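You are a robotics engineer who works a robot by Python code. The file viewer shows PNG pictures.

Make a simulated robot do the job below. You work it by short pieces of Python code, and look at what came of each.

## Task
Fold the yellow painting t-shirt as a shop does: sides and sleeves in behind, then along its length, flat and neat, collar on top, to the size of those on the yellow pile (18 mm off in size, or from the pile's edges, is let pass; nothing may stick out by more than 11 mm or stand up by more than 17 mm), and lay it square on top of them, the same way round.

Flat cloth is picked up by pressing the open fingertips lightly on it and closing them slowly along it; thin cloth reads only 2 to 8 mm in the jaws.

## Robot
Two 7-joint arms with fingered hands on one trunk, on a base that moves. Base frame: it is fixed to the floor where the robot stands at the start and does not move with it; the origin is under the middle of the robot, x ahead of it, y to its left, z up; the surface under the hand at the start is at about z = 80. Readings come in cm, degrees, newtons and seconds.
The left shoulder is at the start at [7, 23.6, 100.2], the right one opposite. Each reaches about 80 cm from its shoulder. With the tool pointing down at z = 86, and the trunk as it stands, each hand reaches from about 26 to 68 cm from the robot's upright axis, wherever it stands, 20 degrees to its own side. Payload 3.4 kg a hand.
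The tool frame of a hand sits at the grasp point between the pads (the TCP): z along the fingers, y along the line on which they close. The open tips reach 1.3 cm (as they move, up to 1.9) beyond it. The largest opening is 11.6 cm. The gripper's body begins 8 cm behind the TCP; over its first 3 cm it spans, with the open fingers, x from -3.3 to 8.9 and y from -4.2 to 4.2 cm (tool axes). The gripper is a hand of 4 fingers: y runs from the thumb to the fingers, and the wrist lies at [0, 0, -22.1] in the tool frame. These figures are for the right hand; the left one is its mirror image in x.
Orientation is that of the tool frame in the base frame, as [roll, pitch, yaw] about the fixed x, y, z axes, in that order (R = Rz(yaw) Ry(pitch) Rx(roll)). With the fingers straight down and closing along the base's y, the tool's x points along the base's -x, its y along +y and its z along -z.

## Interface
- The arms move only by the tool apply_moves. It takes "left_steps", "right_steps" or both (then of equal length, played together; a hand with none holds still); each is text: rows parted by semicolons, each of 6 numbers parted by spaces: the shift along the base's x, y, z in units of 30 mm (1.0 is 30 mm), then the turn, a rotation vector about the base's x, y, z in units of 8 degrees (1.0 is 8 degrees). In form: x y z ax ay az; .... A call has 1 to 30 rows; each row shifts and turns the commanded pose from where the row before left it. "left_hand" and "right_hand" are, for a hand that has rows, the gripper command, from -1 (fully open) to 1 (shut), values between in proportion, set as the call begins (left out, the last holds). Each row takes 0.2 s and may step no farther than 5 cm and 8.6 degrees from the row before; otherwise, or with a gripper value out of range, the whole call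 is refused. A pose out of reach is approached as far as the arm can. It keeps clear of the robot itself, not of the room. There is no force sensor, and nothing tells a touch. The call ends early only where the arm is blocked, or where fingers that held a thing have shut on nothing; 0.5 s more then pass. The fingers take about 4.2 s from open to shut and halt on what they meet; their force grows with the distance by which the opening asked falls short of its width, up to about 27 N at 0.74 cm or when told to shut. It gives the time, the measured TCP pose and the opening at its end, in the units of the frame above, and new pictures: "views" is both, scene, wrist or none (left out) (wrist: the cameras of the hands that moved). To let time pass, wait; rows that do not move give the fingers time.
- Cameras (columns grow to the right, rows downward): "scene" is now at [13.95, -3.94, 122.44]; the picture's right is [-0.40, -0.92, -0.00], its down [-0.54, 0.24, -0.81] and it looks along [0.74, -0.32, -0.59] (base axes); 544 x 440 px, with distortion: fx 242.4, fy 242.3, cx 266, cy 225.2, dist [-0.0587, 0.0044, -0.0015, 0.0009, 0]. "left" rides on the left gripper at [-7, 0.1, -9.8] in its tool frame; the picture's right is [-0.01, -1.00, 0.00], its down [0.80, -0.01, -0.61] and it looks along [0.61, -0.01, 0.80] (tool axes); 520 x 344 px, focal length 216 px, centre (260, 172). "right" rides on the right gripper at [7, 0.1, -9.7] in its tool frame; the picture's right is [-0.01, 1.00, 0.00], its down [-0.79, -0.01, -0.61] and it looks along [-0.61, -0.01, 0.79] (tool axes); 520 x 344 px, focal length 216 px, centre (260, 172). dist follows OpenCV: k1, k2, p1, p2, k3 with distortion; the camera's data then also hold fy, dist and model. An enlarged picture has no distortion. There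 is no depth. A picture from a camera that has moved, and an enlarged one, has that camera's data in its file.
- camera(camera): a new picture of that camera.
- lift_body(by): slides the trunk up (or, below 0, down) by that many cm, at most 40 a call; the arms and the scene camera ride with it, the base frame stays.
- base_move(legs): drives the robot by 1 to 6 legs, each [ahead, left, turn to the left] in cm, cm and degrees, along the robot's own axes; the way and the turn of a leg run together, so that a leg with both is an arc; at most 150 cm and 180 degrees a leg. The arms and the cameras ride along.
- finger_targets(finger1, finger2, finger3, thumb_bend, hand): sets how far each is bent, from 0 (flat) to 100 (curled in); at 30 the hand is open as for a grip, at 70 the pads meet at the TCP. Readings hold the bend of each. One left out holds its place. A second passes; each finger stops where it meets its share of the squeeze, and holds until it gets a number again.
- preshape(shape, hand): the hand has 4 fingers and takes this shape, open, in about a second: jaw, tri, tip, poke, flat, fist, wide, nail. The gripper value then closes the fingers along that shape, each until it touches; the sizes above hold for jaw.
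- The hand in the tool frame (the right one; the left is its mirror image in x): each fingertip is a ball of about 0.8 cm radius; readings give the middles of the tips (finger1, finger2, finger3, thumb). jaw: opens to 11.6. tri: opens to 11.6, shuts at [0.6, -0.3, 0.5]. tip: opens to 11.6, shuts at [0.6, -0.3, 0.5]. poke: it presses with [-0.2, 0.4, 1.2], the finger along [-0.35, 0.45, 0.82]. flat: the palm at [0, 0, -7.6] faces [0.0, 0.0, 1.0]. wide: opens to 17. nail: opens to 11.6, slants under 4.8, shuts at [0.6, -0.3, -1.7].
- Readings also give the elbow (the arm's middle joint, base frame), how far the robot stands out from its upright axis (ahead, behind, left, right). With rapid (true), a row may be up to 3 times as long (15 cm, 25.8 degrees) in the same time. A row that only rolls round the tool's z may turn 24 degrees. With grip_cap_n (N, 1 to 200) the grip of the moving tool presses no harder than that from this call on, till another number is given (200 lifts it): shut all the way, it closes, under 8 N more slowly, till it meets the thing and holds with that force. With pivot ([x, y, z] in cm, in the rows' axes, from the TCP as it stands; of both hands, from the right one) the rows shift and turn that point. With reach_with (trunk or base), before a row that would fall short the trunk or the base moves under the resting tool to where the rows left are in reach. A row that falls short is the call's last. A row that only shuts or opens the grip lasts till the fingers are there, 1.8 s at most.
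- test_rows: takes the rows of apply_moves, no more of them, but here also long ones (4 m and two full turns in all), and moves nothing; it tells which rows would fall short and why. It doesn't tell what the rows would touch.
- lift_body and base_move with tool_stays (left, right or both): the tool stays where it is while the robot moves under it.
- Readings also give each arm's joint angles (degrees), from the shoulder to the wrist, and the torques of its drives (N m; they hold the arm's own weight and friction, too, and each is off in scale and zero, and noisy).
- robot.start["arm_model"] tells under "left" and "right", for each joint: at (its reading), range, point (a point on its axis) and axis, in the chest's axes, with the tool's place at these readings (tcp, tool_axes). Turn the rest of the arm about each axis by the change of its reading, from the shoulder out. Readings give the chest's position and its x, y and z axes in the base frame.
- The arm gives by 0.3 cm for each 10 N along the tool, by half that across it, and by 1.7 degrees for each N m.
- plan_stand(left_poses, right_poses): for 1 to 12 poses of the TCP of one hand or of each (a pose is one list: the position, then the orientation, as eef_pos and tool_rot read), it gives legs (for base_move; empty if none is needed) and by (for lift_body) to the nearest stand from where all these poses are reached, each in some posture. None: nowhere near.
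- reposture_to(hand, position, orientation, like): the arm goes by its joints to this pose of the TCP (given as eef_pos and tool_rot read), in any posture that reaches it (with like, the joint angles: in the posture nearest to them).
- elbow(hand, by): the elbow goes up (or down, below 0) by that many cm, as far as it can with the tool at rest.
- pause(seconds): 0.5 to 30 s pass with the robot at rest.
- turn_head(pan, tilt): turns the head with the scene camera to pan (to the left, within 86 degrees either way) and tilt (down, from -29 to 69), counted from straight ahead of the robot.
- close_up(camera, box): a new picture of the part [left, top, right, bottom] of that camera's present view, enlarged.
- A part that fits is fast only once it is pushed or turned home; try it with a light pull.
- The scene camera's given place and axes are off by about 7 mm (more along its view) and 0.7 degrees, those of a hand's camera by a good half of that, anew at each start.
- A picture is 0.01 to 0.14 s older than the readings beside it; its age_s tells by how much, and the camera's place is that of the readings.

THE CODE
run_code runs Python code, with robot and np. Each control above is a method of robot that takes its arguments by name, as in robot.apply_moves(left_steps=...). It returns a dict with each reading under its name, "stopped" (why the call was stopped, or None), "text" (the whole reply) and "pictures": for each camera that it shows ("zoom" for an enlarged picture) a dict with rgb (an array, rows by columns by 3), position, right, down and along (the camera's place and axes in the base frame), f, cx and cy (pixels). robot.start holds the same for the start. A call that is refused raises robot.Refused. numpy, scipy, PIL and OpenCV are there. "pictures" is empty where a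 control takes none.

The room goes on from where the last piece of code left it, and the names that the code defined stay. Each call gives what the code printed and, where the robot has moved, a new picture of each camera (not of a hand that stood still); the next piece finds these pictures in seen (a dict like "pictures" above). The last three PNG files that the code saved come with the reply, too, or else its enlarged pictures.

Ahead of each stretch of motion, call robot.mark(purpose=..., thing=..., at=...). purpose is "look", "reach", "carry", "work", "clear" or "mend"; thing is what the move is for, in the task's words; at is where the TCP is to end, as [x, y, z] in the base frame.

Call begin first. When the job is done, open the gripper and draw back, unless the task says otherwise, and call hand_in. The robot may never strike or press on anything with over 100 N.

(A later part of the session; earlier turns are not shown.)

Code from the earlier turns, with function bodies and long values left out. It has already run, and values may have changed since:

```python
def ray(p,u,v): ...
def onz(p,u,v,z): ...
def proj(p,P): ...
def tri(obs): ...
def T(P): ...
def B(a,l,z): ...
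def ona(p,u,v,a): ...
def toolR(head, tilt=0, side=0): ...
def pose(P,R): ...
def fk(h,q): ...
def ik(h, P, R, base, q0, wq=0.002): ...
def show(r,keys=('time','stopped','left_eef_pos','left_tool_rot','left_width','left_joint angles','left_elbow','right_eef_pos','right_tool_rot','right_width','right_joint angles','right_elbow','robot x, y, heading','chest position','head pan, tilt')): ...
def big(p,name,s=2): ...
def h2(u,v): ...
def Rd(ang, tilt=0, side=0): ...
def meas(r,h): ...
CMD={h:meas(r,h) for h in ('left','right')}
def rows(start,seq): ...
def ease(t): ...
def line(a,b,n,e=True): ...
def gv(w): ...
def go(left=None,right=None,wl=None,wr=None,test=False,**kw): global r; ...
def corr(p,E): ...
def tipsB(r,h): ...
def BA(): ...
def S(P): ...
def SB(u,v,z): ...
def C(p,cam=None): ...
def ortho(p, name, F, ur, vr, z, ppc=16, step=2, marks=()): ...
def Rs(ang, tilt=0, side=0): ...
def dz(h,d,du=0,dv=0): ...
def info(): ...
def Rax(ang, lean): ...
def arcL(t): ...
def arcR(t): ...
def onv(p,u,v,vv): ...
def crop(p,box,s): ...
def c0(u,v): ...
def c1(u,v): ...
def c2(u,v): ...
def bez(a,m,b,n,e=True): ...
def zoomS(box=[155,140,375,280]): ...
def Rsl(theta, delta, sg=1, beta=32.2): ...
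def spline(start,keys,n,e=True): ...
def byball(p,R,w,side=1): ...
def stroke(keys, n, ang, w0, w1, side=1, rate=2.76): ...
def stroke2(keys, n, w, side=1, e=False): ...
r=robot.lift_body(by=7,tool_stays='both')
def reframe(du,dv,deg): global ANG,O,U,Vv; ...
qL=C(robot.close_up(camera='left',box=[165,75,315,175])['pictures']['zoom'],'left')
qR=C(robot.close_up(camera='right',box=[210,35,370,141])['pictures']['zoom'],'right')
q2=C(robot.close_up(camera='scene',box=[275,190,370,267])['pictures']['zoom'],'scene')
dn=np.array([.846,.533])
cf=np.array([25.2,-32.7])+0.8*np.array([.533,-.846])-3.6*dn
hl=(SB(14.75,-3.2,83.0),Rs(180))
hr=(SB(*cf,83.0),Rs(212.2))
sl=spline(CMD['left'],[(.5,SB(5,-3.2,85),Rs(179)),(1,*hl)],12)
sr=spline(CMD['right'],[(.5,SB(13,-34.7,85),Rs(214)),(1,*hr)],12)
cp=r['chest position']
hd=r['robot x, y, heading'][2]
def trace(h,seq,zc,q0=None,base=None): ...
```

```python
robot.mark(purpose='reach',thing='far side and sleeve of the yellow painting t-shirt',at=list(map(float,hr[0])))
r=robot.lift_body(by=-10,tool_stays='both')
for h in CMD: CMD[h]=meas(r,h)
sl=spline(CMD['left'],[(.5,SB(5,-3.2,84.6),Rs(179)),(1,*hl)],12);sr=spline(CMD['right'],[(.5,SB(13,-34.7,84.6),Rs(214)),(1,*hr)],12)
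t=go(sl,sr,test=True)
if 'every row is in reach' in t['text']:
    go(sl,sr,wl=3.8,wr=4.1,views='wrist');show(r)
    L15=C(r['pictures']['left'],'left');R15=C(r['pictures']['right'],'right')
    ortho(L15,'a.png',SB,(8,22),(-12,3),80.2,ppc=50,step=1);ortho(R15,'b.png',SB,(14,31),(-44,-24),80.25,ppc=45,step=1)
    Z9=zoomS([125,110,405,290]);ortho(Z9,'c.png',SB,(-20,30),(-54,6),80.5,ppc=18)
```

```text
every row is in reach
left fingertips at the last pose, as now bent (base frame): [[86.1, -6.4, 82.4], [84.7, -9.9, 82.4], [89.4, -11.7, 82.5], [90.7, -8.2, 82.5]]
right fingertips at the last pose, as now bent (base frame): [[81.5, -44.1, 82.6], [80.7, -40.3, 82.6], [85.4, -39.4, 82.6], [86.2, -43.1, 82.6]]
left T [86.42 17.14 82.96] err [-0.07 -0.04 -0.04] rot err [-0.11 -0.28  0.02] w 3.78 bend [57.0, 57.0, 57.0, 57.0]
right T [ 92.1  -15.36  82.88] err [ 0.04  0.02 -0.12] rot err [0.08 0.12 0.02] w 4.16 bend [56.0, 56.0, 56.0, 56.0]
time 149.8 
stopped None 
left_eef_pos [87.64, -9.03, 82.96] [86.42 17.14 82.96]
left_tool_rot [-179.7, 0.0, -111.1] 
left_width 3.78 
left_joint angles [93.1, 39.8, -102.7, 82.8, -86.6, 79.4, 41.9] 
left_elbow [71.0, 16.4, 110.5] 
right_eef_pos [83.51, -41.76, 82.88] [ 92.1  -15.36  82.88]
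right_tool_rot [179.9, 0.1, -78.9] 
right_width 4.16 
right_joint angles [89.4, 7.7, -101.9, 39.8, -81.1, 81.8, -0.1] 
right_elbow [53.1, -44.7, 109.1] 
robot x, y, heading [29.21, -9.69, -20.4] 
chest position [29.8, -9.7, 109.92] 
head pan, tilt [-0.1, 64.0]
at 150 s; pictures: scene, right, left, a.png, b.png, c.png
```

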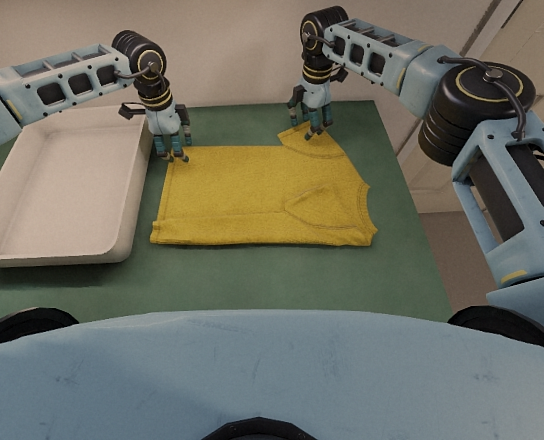

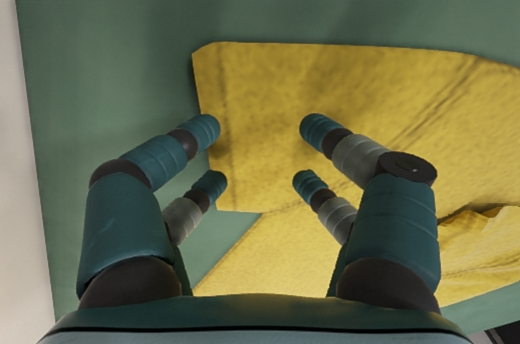

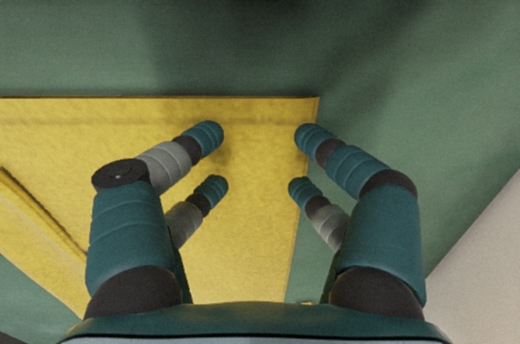

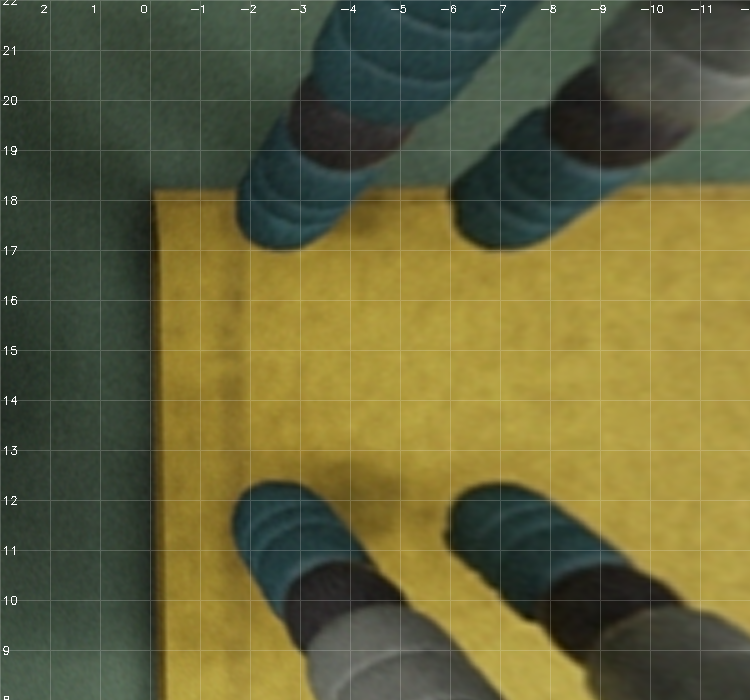

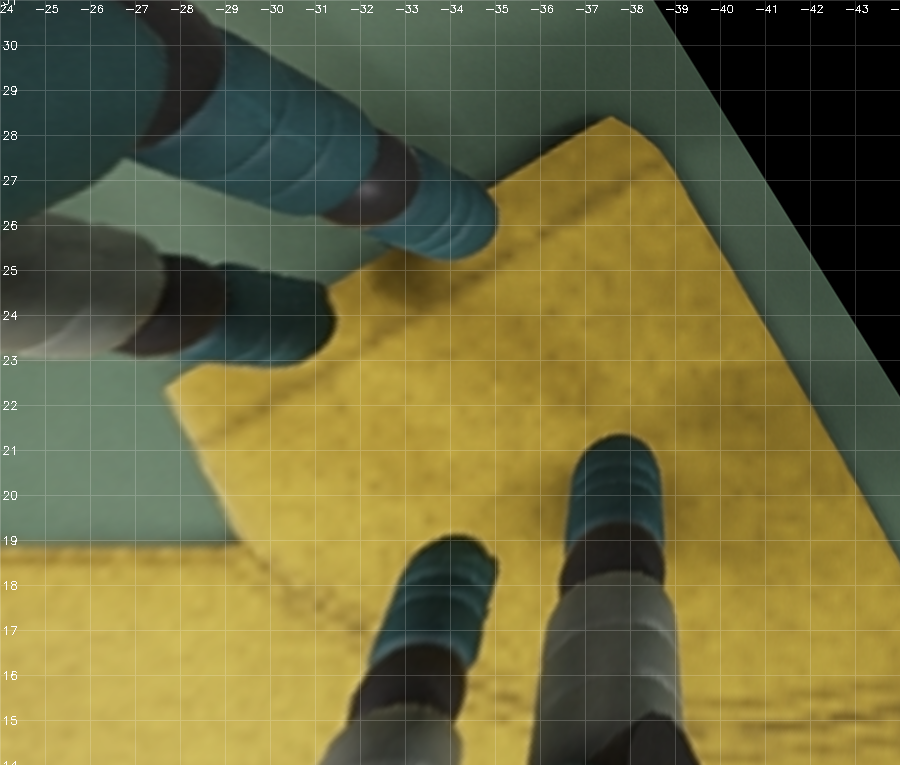

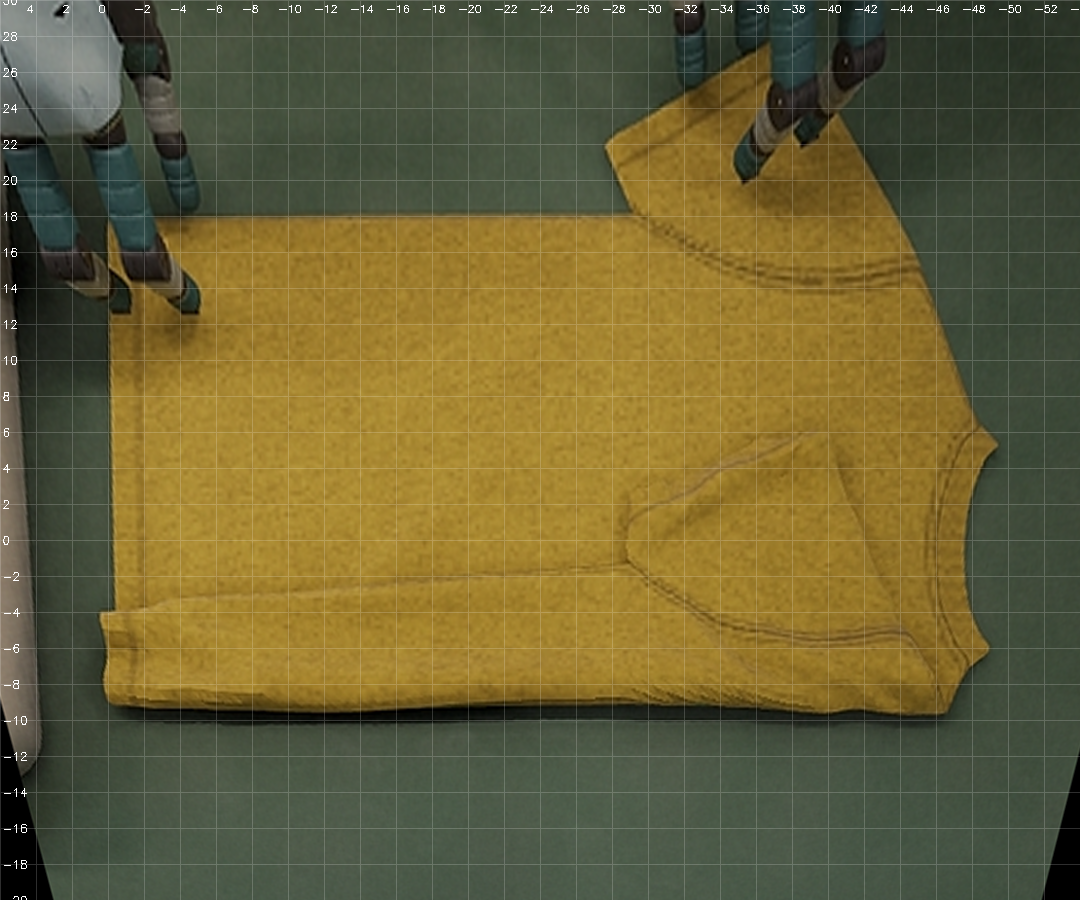

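```python
gl=(SB(14.85,-3.25,81.35),Rs(180));gr=(SB(22.75,-35.25,81.42),Rs(212.2))
robot.mark(purpose='reach',thing='far side and sleeve of the yellow painting t-shirt',at=list(map(float,gr[0])))
go(line(CMD['left'],gl,4),line(CMD['right'],gr,4))
robot.mark(purpose='work',thing='fold far side and sleeve of the yellow painting t-shirt',at=list(map(float,gr[0])))
a=dz('left',0.03,-1.7);b=dz('right',0.03,-1.85*.846,-1.85*.533)
go(line(CMD['left'],a,7,False)+[a]*2,line(CMD['right'],b,8,False)+[b],wl=0,wr=0,views='wrist');info()
big(r['pictures']['left'],'b.png');big(r['pictures']['right'],'c.png')
```

```text
left T [86.56 17.12 81.5 ] err [-0.03 -0.01  0.15] rot err [ 0.02 -0.22 -0.08] w 3.84 bend [57.0, 57.0, 57.0, 57.0]
right T [ 92.26 -15.35  81.47] err [ 0.03 -0.    0.05] rot err [ 0.02 -0.1   0.02] w 4.2 bend [56.0, 56.0, 56.0, 55.0]
left T [84.9  17.25 81.46] err [0.01 0.   0.08] rot err [-0.14 -0.37  0.02] w 0.0 bend [63.0, 64.0, 73.0, 70.0]
right T [ 90.61 -16.14  81.61] err [0.01 0.08 0.16] rot err [ 0.02 -0.1   0.02] w 0.0 bend [69.0, 70.0, 69.0, 70.0]
   left [9.0, -0.33, 3.82, -0.41, -0.19, 0.21, -0.13] [[-1.95, 1.82, 0.26], [1.91, 1.74, 0.25], [1.95, 0.02, 0.33], [-1.82, 0.1, 0.43]]
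   right [11.79, -0.7, 3.14, -0.83, 0.09, 0.42, 0.01] [[1.87, 0.86, 0.66], [-1.94, 0.64, 0.62], [-1.9, -0.97, 0.55], [1.79, -0.67, 0.55]]
at 154 s; pictures: scene, right, left, b.png, c.png
```

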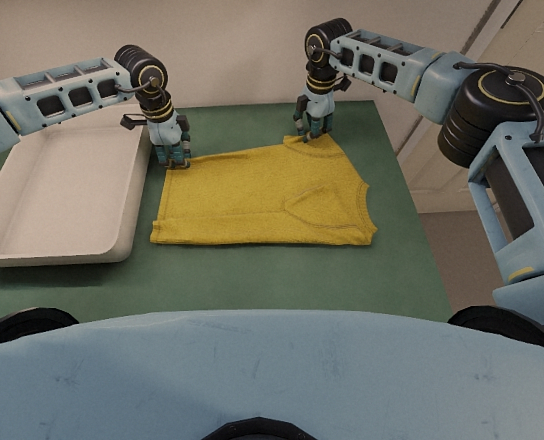

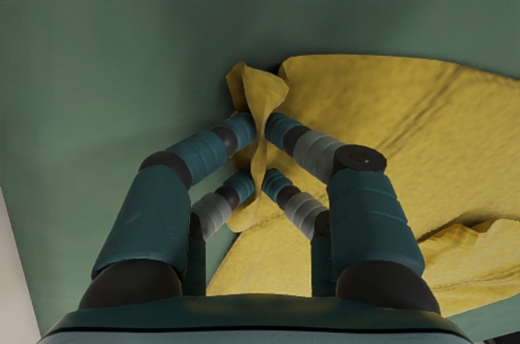

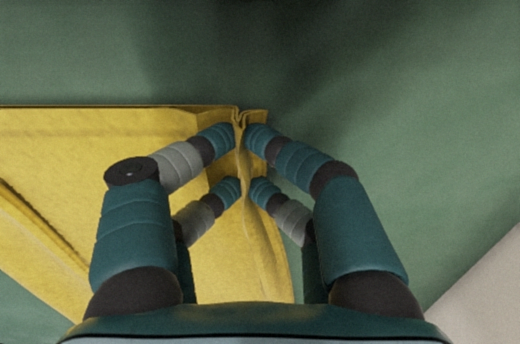

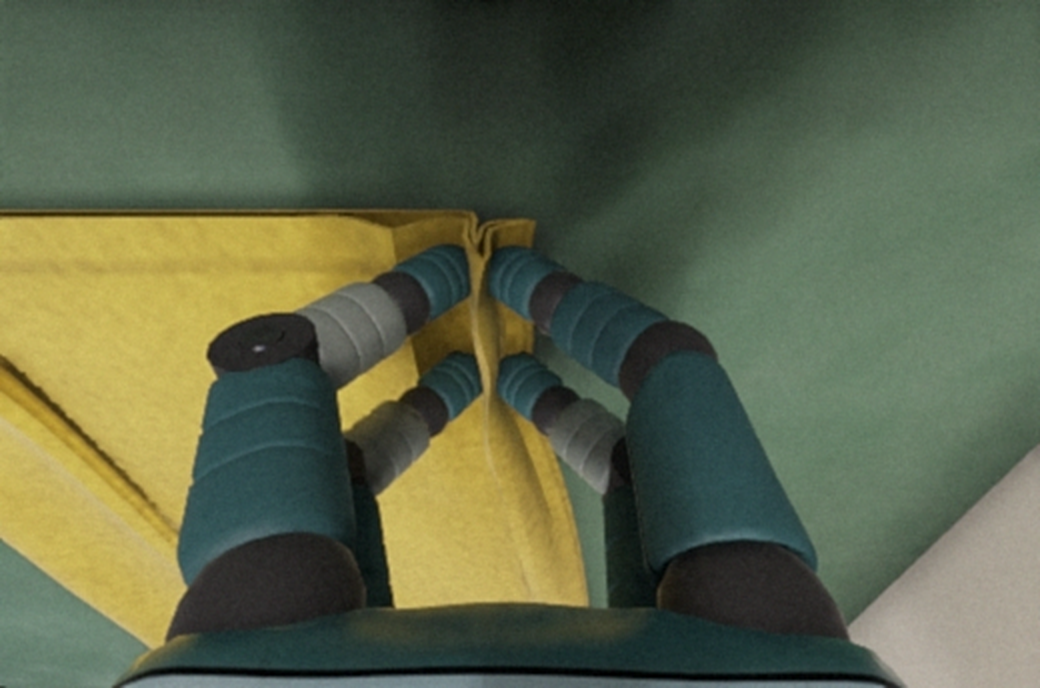

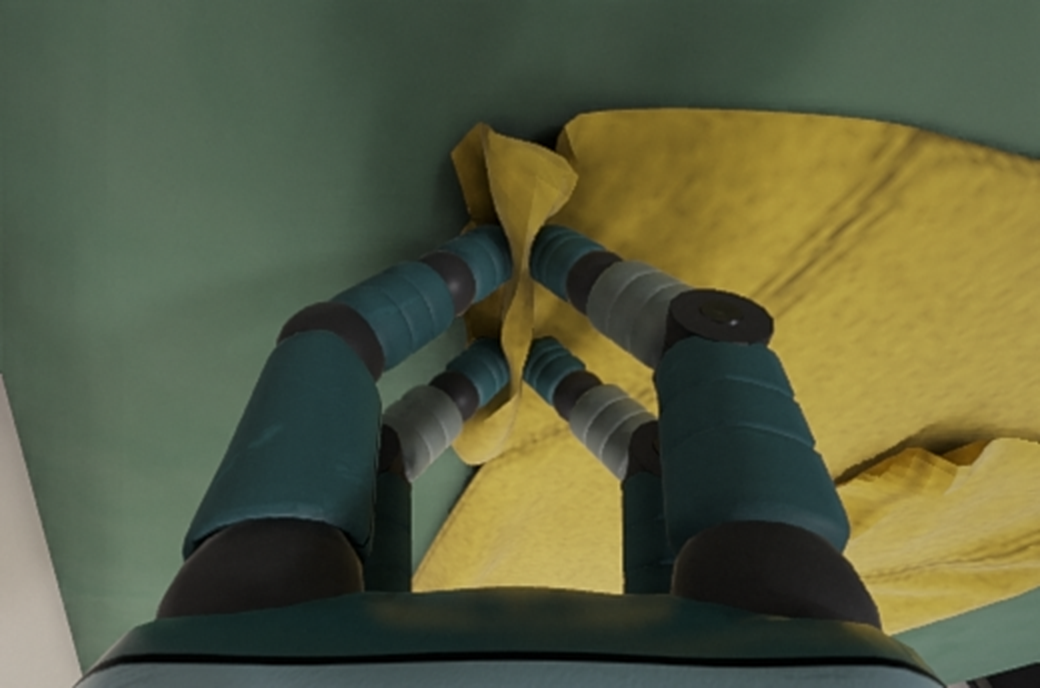

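```python
sr=spline(CMD['right'],[(.08,SB(20.6,-36.2,83.0),Rax(210,-1)),(.28,SB(16.4,-36.2,88.1),Rax(197,-5)),(.5,SB(10.0,-36.2,90.7),Rax(178,-11)),(.78,SB(4.8,-36.1,87.2),Rax(157,-32)),(1,SB(1.4,-35.9,83.8),Rax(143,-47))],28)
sl=spline(CMD['left'],[(.08,SB(13.1,-3.25,82.2),Rax(180,-1)),(.28,SB(12.1,-3.25,83.9),Rax(180,-8)),(.5,SB(10.7,-3.25,84.9),Rax(180,-15)),(.78,SB(9.2,-3.25,84.3),Rax(180,-30)),(1,SB(8.2,-3.25,83.6),Rax(180,-40))],28)
t=go(sl,sr,test=True)
if 'every row is in reach' in t['text']:
    robot.mark(purpose='work',thing='fold far side and sleeve of the yellow painting t-shirt',at=list(map(float,sr[-1][0])))
    go(sl,sr,views='wrist');info()
    Z9=zoomS([125,110,405,290]);ortho(Z9,'a.png',SB,(-20,20),(-54,6),80.7,ppc=18)
    big(r['pictures']['left'],'b.png');big(r['pictures']['right'],'c.png')
```

```text
every row is in reach
left fingertips at the last pose, as now bent (base frame): [[81.1, -4.5, 82.1], [79.9, -8.1, 82.2], [81.1, -8.6, 83.2], [82.4, -5.1, 83.1]]
right fingertips at the last pose, as now bent (base frame): [[61.8, -35.6, 82.7], [65.1, -33.7, 82.9], [65.6, -34.6, 84.0], [62.3, -36.5, 83.8]]
left T [79.92 17.64 83.5 ] err [-0.04  0.05 -0.1 ] rot err [-0.11 -0.28  0.22] w 0.0 bend [63.0, 66.0, 73.0, 70.0]
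right T [ 70.86 -14.47  83.71] err [-0.03  0.03 -0.09] rot err [0.03 0.14 0.12] w 0.0 bend [70.0, 71.0, 68.0, 70.0]
   left [6.71, 0.86, 5.32, 2.48, -0.49, 0.14, -0.11] [[-1.95, 1.82, 0.26], [1.91, 1.51, 0.27], [1.95, -0.18, 0.38], [-1.77, 0.13, 0.35]]
   right [11.33, 0.33, 4.78, 0.29, -0.29, 0.57, 0.01] [[1.93, 0.84, 0.55], [-1.86, 0.71, 0.51], [-1.9, -0.97, 0.55], [1.65, -0.85, 0.69]]
at 163 s; pictures: scene, right, left, a.png, b.png, c.png
```

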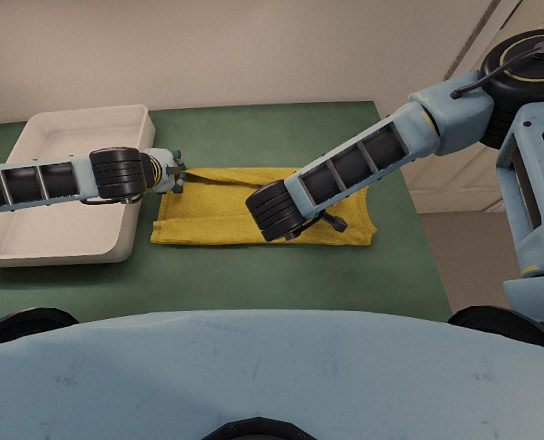

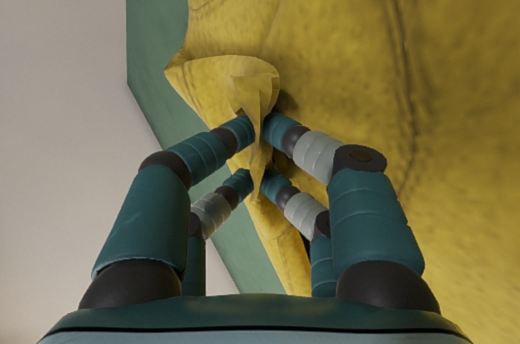

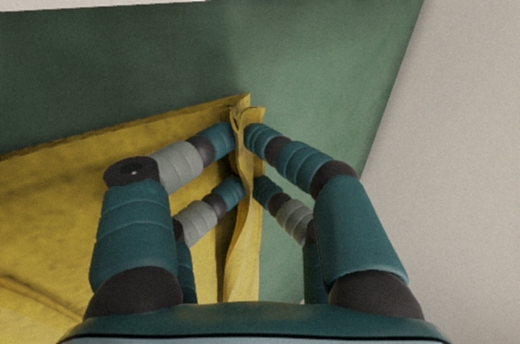

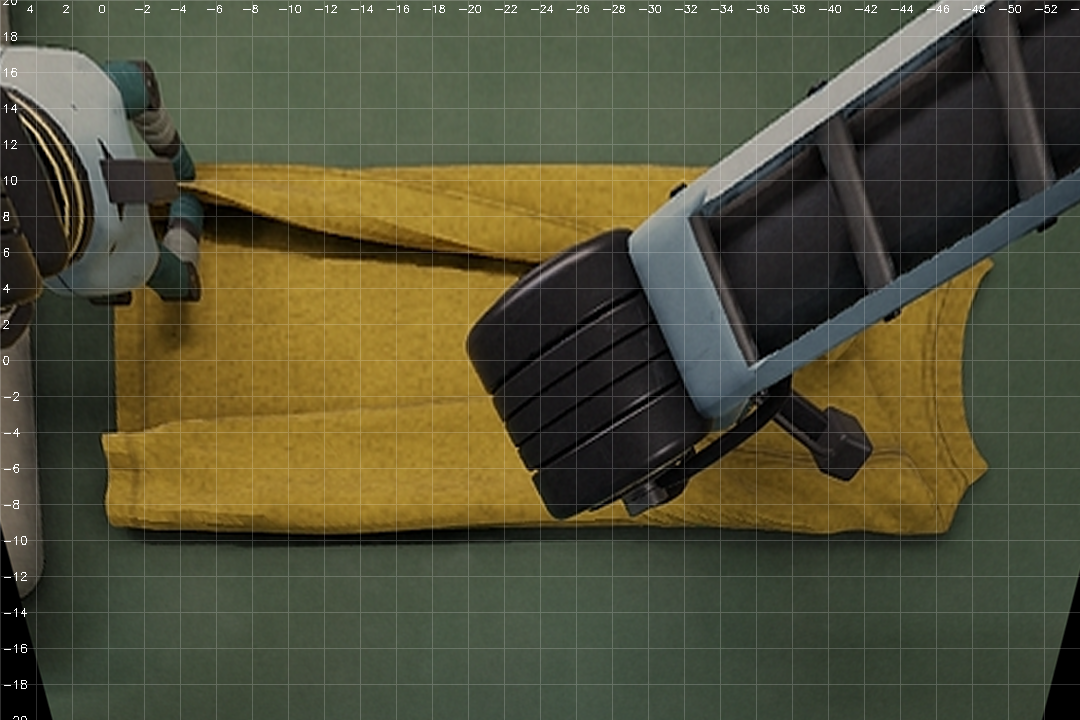

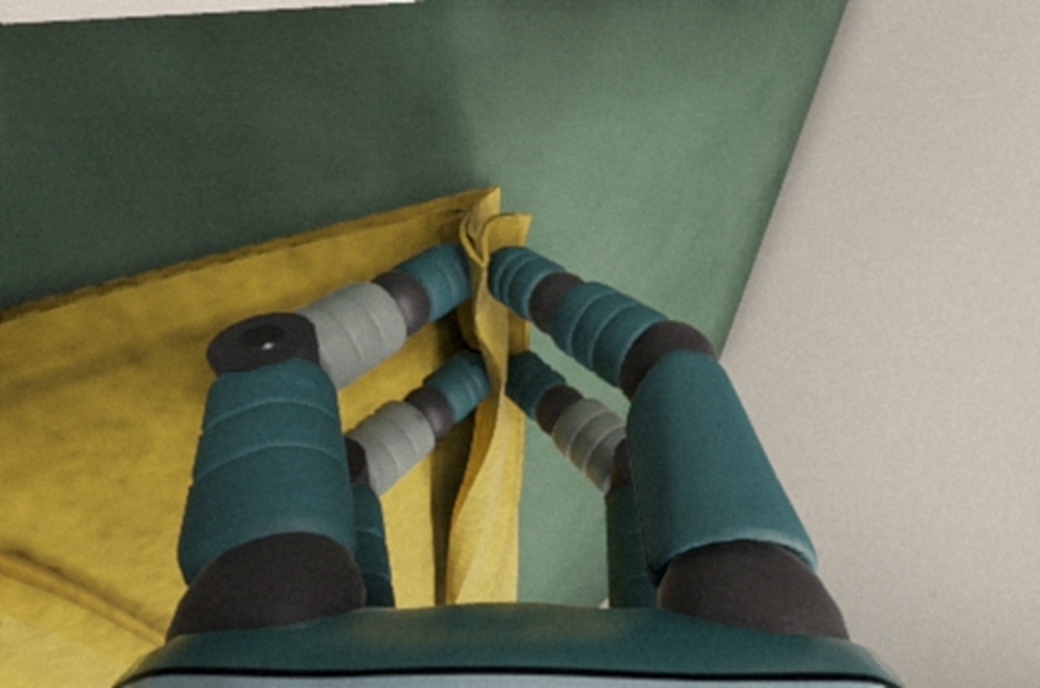

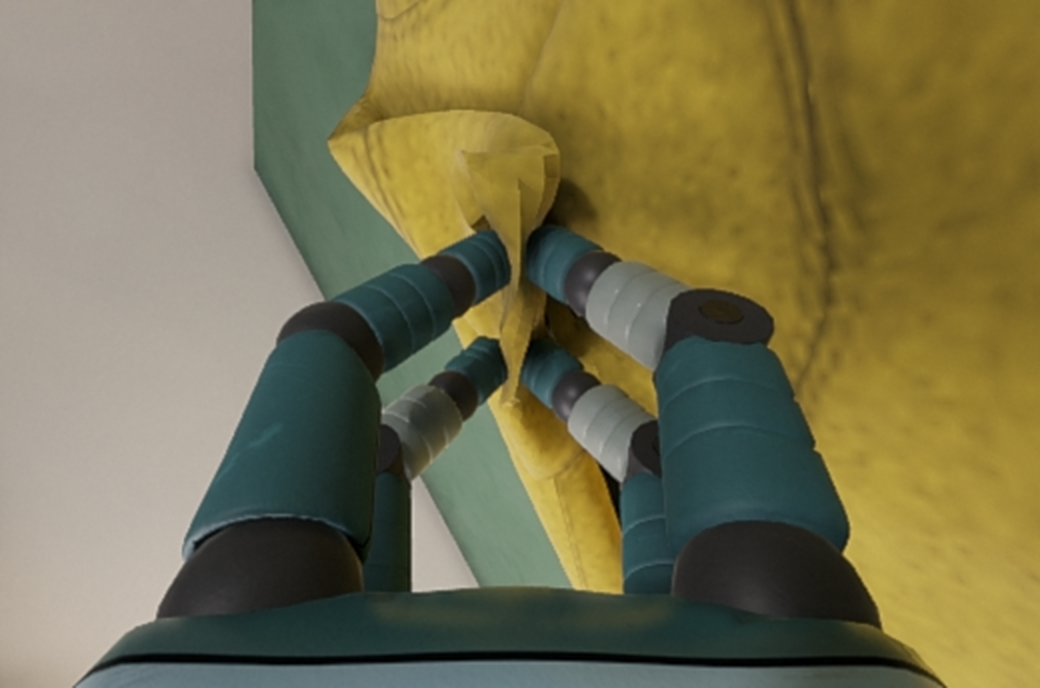

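```python
L16=C(r['pictures']['left'],'left');R16=C(r['pictures']['right'],'right')
print(onv(L16,*h2(499,187),-.1),[S(onz(R16,*h2(*uv),81.0)) for uv in [(329,143),(400,238),(490,405),(570,585)]])
gl=(SB(7.2,-3.25,83.55),Rax(180,-40));gr=(SB(0.0,-35.8,83.7),Rax(141,-47))
t=go(line(CMD['left'],gl,5),line(CMD['right'],gr,5),test=True)
if 'every row is in reach' in t['text']:
    robot.mark(purpose='work',thing='fold far side and sleeve of the yellow painting t-shirt',at=list(map(float,gr[0])))
    go(line(CMD['left'],gl,5),line(CMD['right'],gr,5),views='wrist')
    Z9=zoomS([125,110,405,290]);ortho(Z9,'a.png',SB,(-20,20),(-54,6),81.0,ppc=18)
    L16=C(r['pictures']['left'],'left');R16=C(r['pictures']['right'],'right')
    qL=C(robot.close_up(camera='left',box=[180,70,320,163])['pictures']['zoom'],'left');big(qL,'b.png');big(R16,'c.png')
```

```text
[ 9.91 -0.1  80.57] [array([ 15.1 , -47.95,  81.  ]), array([ 12.21, -41.45,  81.  ]), array([ 11.18, -31.92,  81.  ]), array([ 11.9 , -20.44,  81.  ])]
every row is in reach
left fingertips at the last pose, as now bent (base frame): [[80.2, -4.1, 82.0], [79.1, -7.8, 82.2], [80.3, -8.3, 83.3], [81.4, -4.7, 83.0]]
right fingertips at the last pose, as now bent (base frame): [[60.5, -34.9, 82.7], [63.8, -33.1, 82.9], [64.4, -34.1, 83.9], [61.2, -35.7, 83.7]]
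left T [78.9  17.67 83.39] err [-0.06  0.01 -0.16] rot err [-0.07 -0.19  0.12] w 0.0 bend [63.0, 66.0, 73.0, 70.0]
right T [ 69.51 -14.3   83.61] err [ 0.01 -0.   -0.09] rot err [-0.01  0.22  0.12] w 0.0 bend [70.0, 71.0, 69.0, 70.0]
at 169 s; pictures: scene, right, left, a.png, b.png, c.png
```

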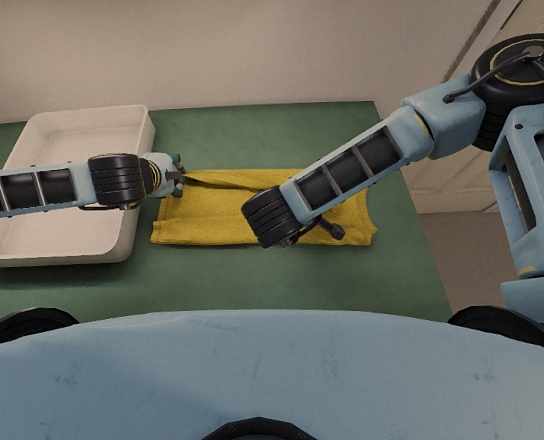

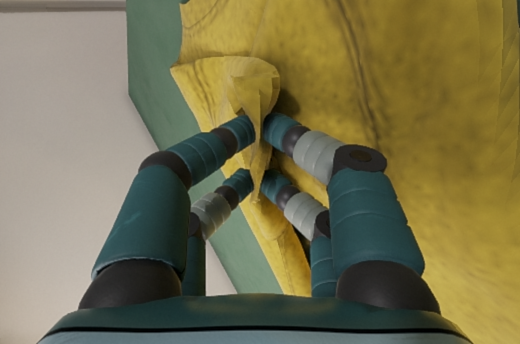

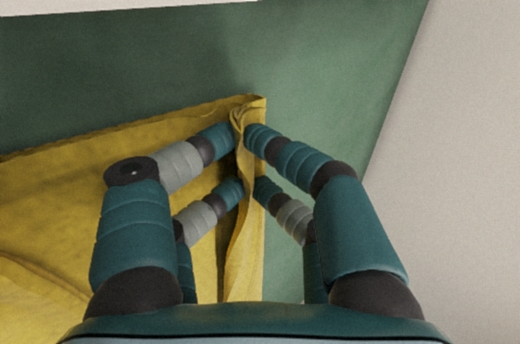

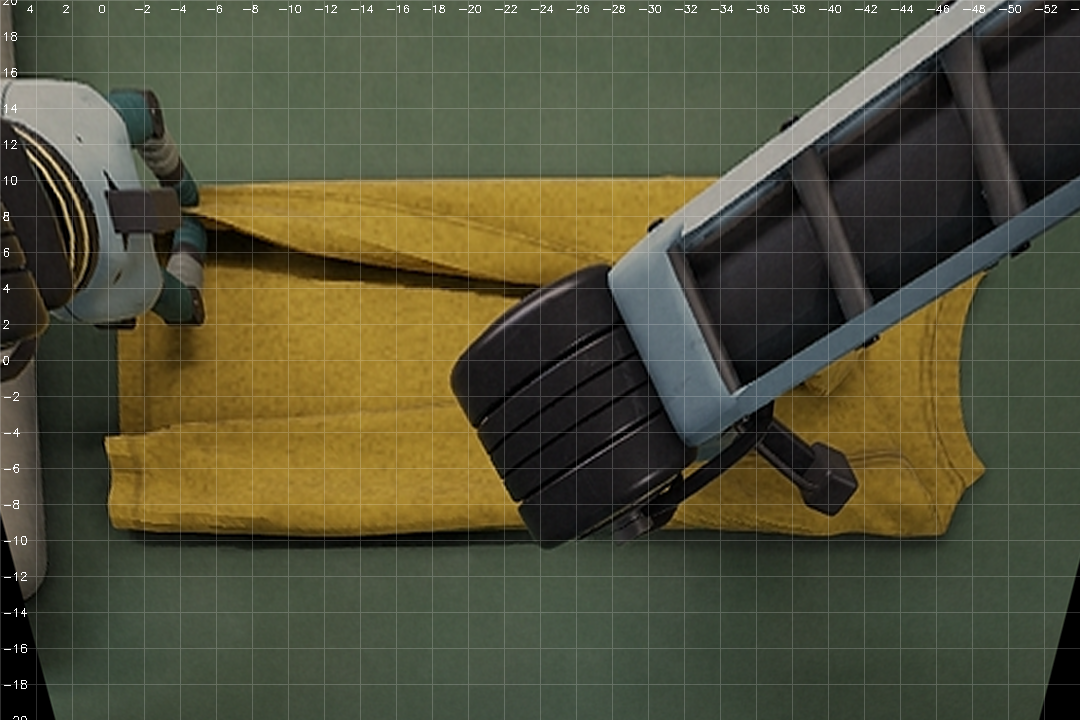

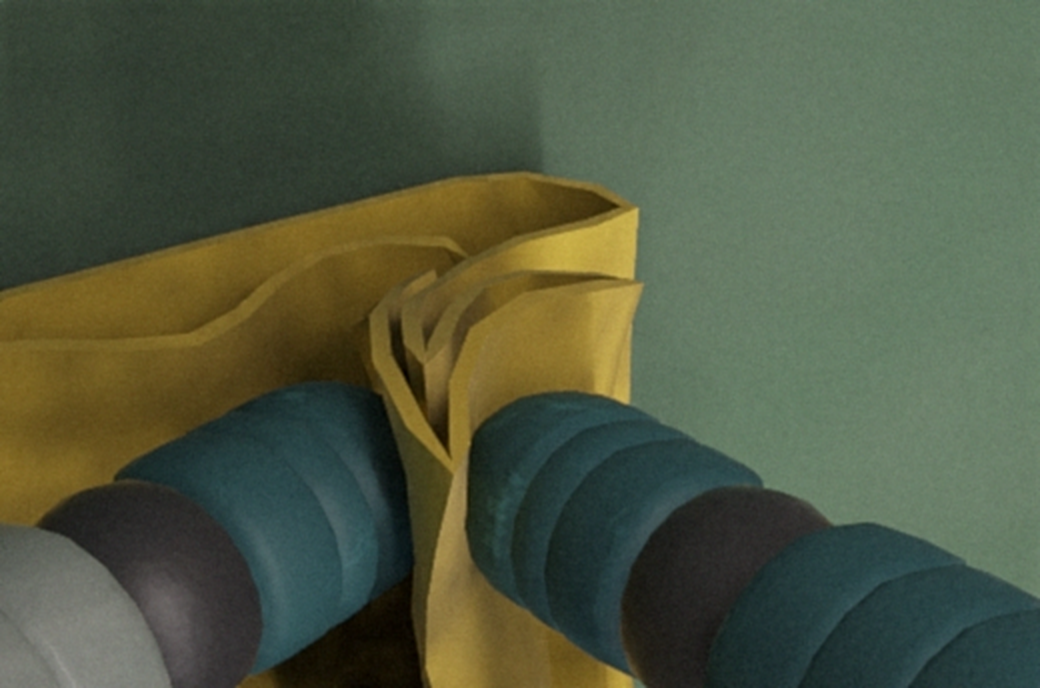

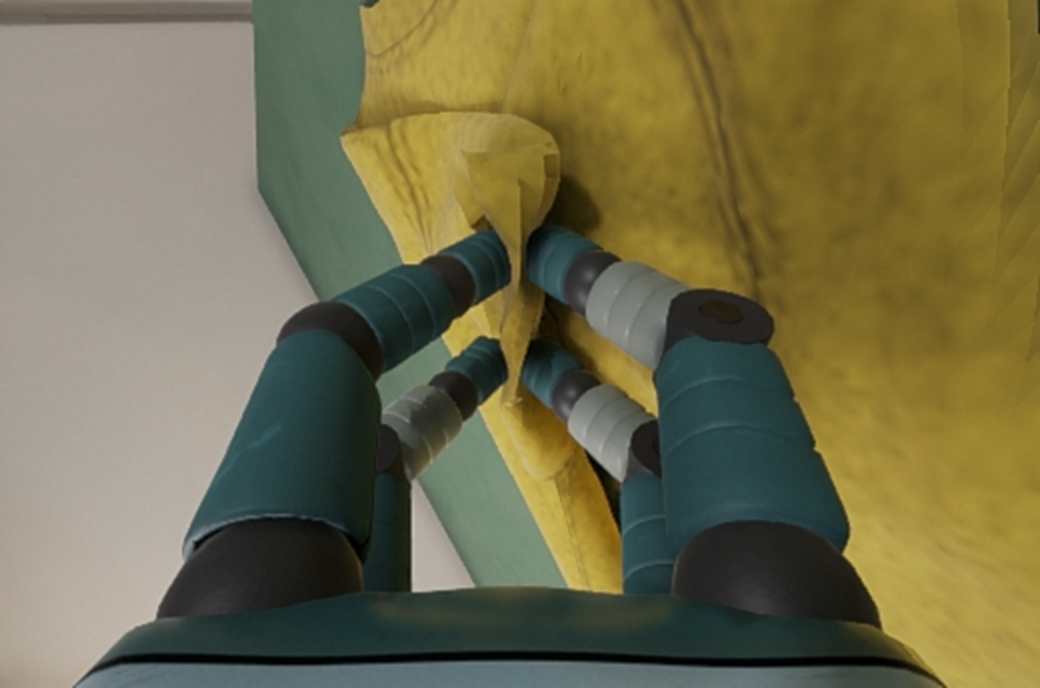

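```python
print([onv(R16,*h2(341,137),vv) for vv in (-45,-46,-47)])
robot.mark(purpose='clear',thing='far side and sleeve of the yellow painting t-shirt',at=list(map(float,dz('right',.7,-.6,.4)[0])))
a=dz('left',0.4,-0.9);b=dz('right',0.8,-0.6,0.4)
go(line(CMD['left'],a,7),line(CMD['right'],b,7),wl=3.4,wr=3.4,views='wrist')
for h in ('left','right'): print(h,[S(p) for p in tipsB(r,h)])
L17=C(r['pictures']['left'],'left');R17=C(r['pictures']['right'],'right')
qL=C(robot.close_up(camera='left',box=[180,70,330,170])['pictures']['zoom'],'left');big(qL,'b.png');big(R17,'c.png')
Z9=zoomS([125,110,405,290]);ortho(Z9,'a.png',SB,(-20,20),(-54,6),81.0,ppc=18);
```

```text
[array([  6.42, -45.  ,  83.18]), array([  8.35, -46.  ,  82.32]), array([ 10.29, -47.  ,  81.45])]
left T [78.04 17.77 83.83] err [-0.02  0.05 -0.12] rot err [-0.11 -0.28  0.22] w 3.38 bend [58.0, 58.0, 58.0, 58.0]
right T [ 68.93 -13.85  84.34] err [ 0.    0.01 -0.16] rot err [-0.01  0.22  0.12] w 3.4 bend [58.0, 58.0, 58.0, 58.0]
left [array([ 4.78, -1.32, 81.77]), array([ 4.73, -5.11, 81.76]), array([ 8.45, -5.15, 85.18]), array([ 8.47, -1.38, 85.05])]
right [array([ -2.8 , -36.04,  82.13]), array([ -0.52, -33.02,  82.14]), array([  2.28, -35.24,  85.97]), array([ -0.14, -38.11,  85.77])]
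at 171 s; pictures: scene, right, left, b.png, c.png, a.png
```

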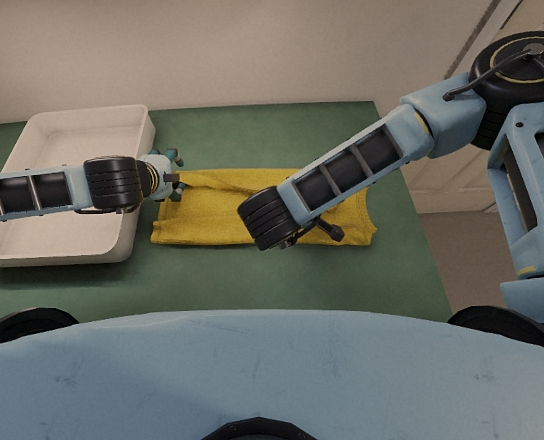

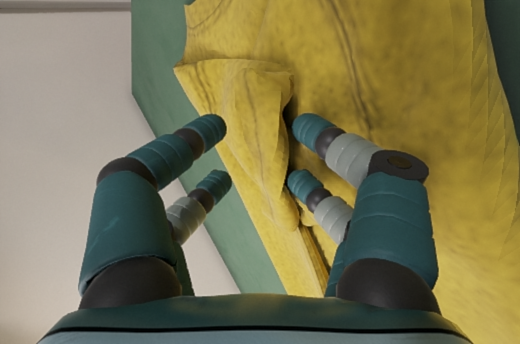

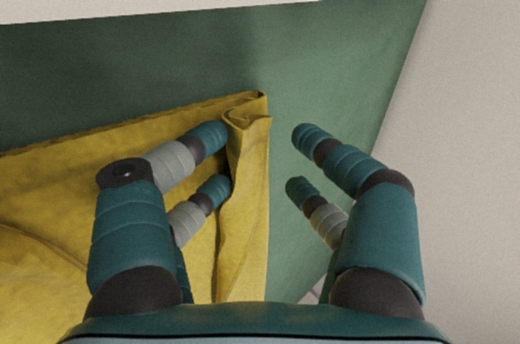

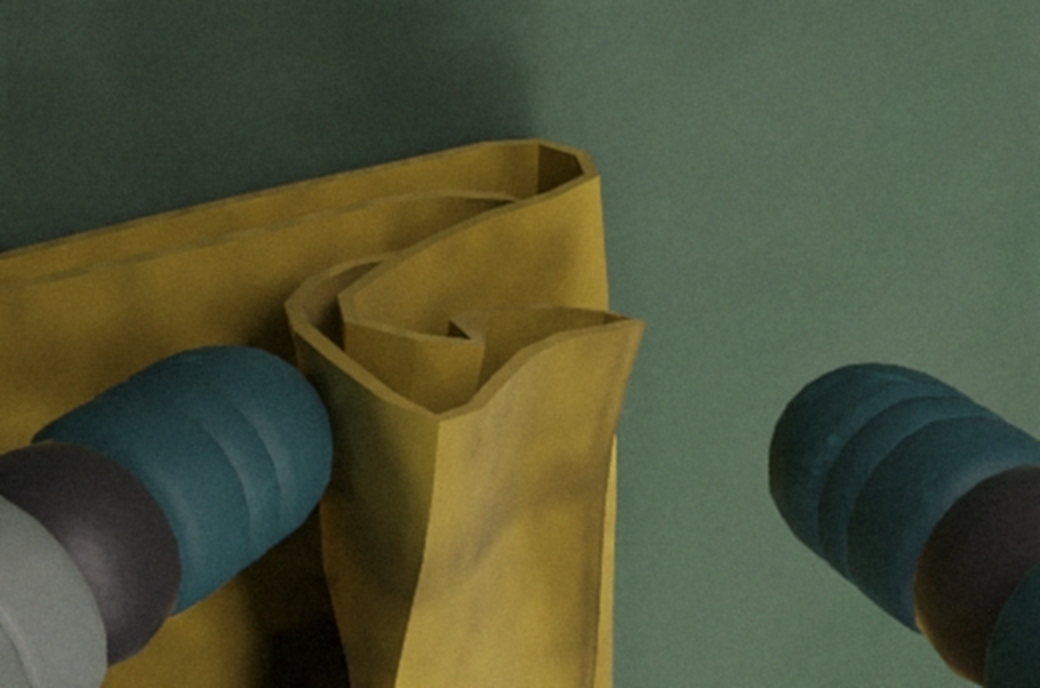

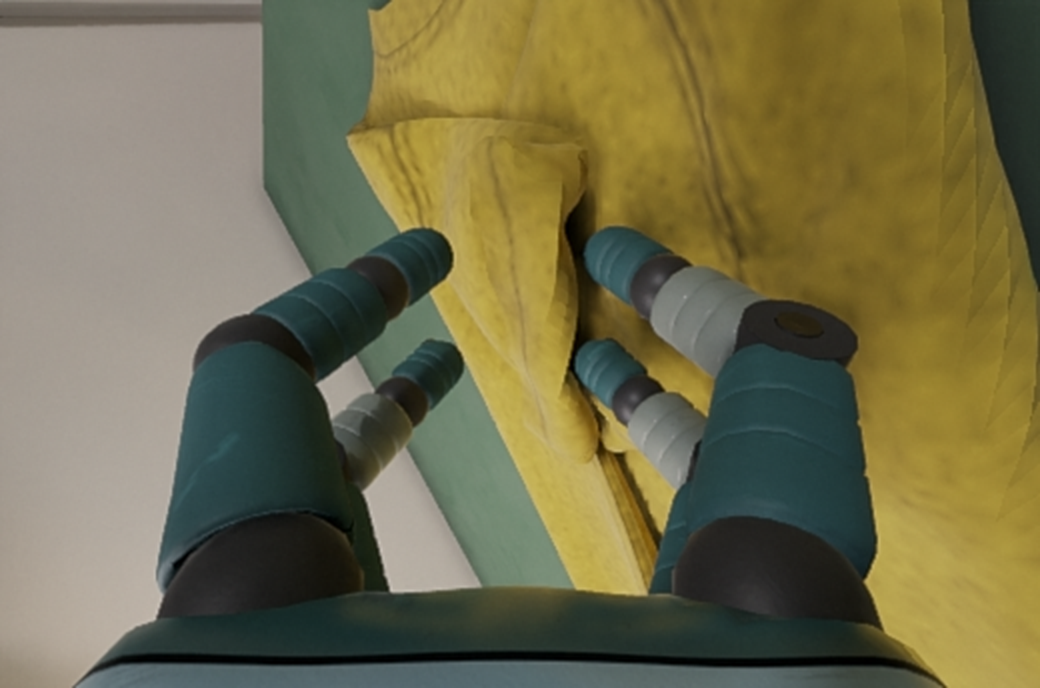

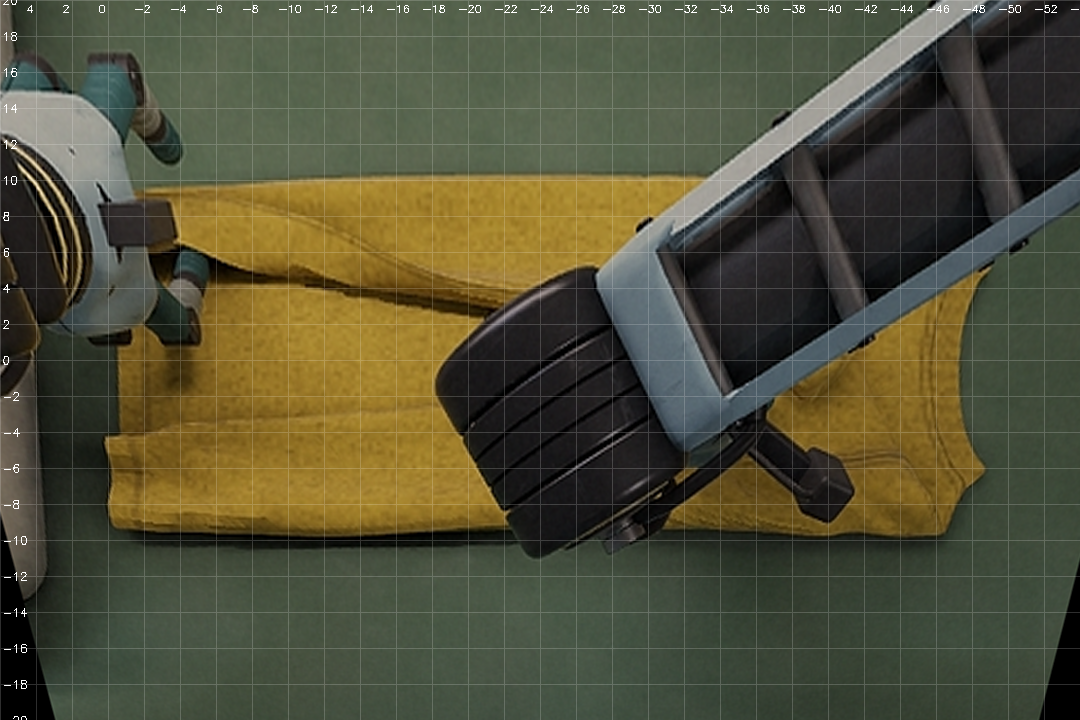

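```python
for uv in [(643,322),(440,417),(290,303),(598,178)]: print(uv,[onv(qL,*h2(*uv),vv) for vv in (-.2,-.6,-1.0)])
d2=np.array([-.846,.533]);p0=np.array([1.07,-36.7])
def stroke3(keys,n,w0,w1,side=-1,rate=2.76):
    from scipy.interpolate import PchipInterpolator
    K=np.array(keys,float);f=PchipInterpolator(K[:,0],K[:,1:]);o=[]
    for i in range(1,n+1):
        u,v,z,ln,an=f(i/n);w=w0+np.sign(w1-w0)*min(abs(w1-w0),rate*.2*i)
        o.append(byball(SB(u,v,z),Rax(an,ln),w,side))
    return o
sl=stroke3([(0,8.46,-3.25,85.1,-40,180),(.55,9.5,-3.25,84.7,-17,180),(1,10.2,-3.25,83.6,3,180)],10,3.4,5)
sr=stroke3([(0,*p0,85.9,-47,141),(.55,*(p0-1.6*d2),85.5,-20,144),(1,*(p0-2.8*d2),84.4,3,147)],10,3.4,5)
for s in (sl,sr): print(np.array([np.r_[S(p+R.apply([0,3.3,.5]))] for p,R in s[::2]]))
t=go(sl,sr,test=True)
if 'every row is in reach' in t['text']:
    robot.mark(purpose='work',thing='stroke the far side and sleeve of the yellow painting t-shirt flat',at=list(map(float,sr[-1][0])))
    go(sl,sr,wl=5,wr=5,views='wrist')
    L18=C(r['pictures']['left'],'left');R18=C(r['pictures']['right'],'right');big(L18,'b.png');big(R18,'c.png')
    Z9=zoomS([125,110,405,290]);ortho(Z9,'a.png',SB,(-20,20),(-54,6),81.0,ppc=18)
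```

```text
(643, 322) [array([ 6.93, -0.2 , 84.2 ]), array([ 7.6 , -0.6 , 83.51]), array([ 8.26, -1.  , 82.83])]
(440, 417) [array([ 4.9 , -0.2 , 84.52]), array([ 5.37, -0.6 , 83.86]), array([ 5.85, -1.  , 83.2 ])]
(290, 303) [array([ 5.13, -0.2 , 82.39]), array([ 5.63, -0.6 , 81.53]), array([ 6.12, -1.  , 80.67])]
(598, 178) [array([ 8.77, -0.2 , 81.62]), array([ 9.61, -0.6 , 80.69]), array([10.45, -1.  , 79.76])]
[[ 3.73 -3.25 81.53]
 [ 3.2  -3.25 81.91]
 [ 3.17 -3.25 82.61]
 [ 3.25 -3.25 83.27]
 [ 3.46 -3.25 83.76]]
[[ -2.21 -34.05  81.82]
 [ -2.61 -33.78  82.24]
 [ -2.61 -33.86  83.05]
 [ -2.51 -34.07  83.84]
 [ -2.27 -34.39  84.48]]
every row is in reach
left fingertips at the last pose, as now bent (base frame): [[78.7, -3.5, 83.8], [77.3, -7.1, 83.8], [82.0, -8.9, 83.7], [83.3, -5.4, 83.6]]
right fingertips at the last pose, as now bent (base frame): [[59.6, -34.0, 84.6], [62.7, -31.7, 84.6], [65.7, -35.9, 84.4], [62.6, -38.0, 84.4]]
left T [78.64 17.63 84.2 ] err [-0.05 -0.05 -0.09] rot err [-0.19  0.07  0.32] w 4.98 bend [53.0, 53.0, 53.0, 53.0]
right T [ 70.14 -14.93  84.98] err [-0.01  0.04 -0.11] rot err [ 0.12 -0.16 -0.18] w 4.98 bend [53.0, 53.0, 53.0, 53.0]
at 174 s; pictures: scene, right, left, b.png, c.png, a.png
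```

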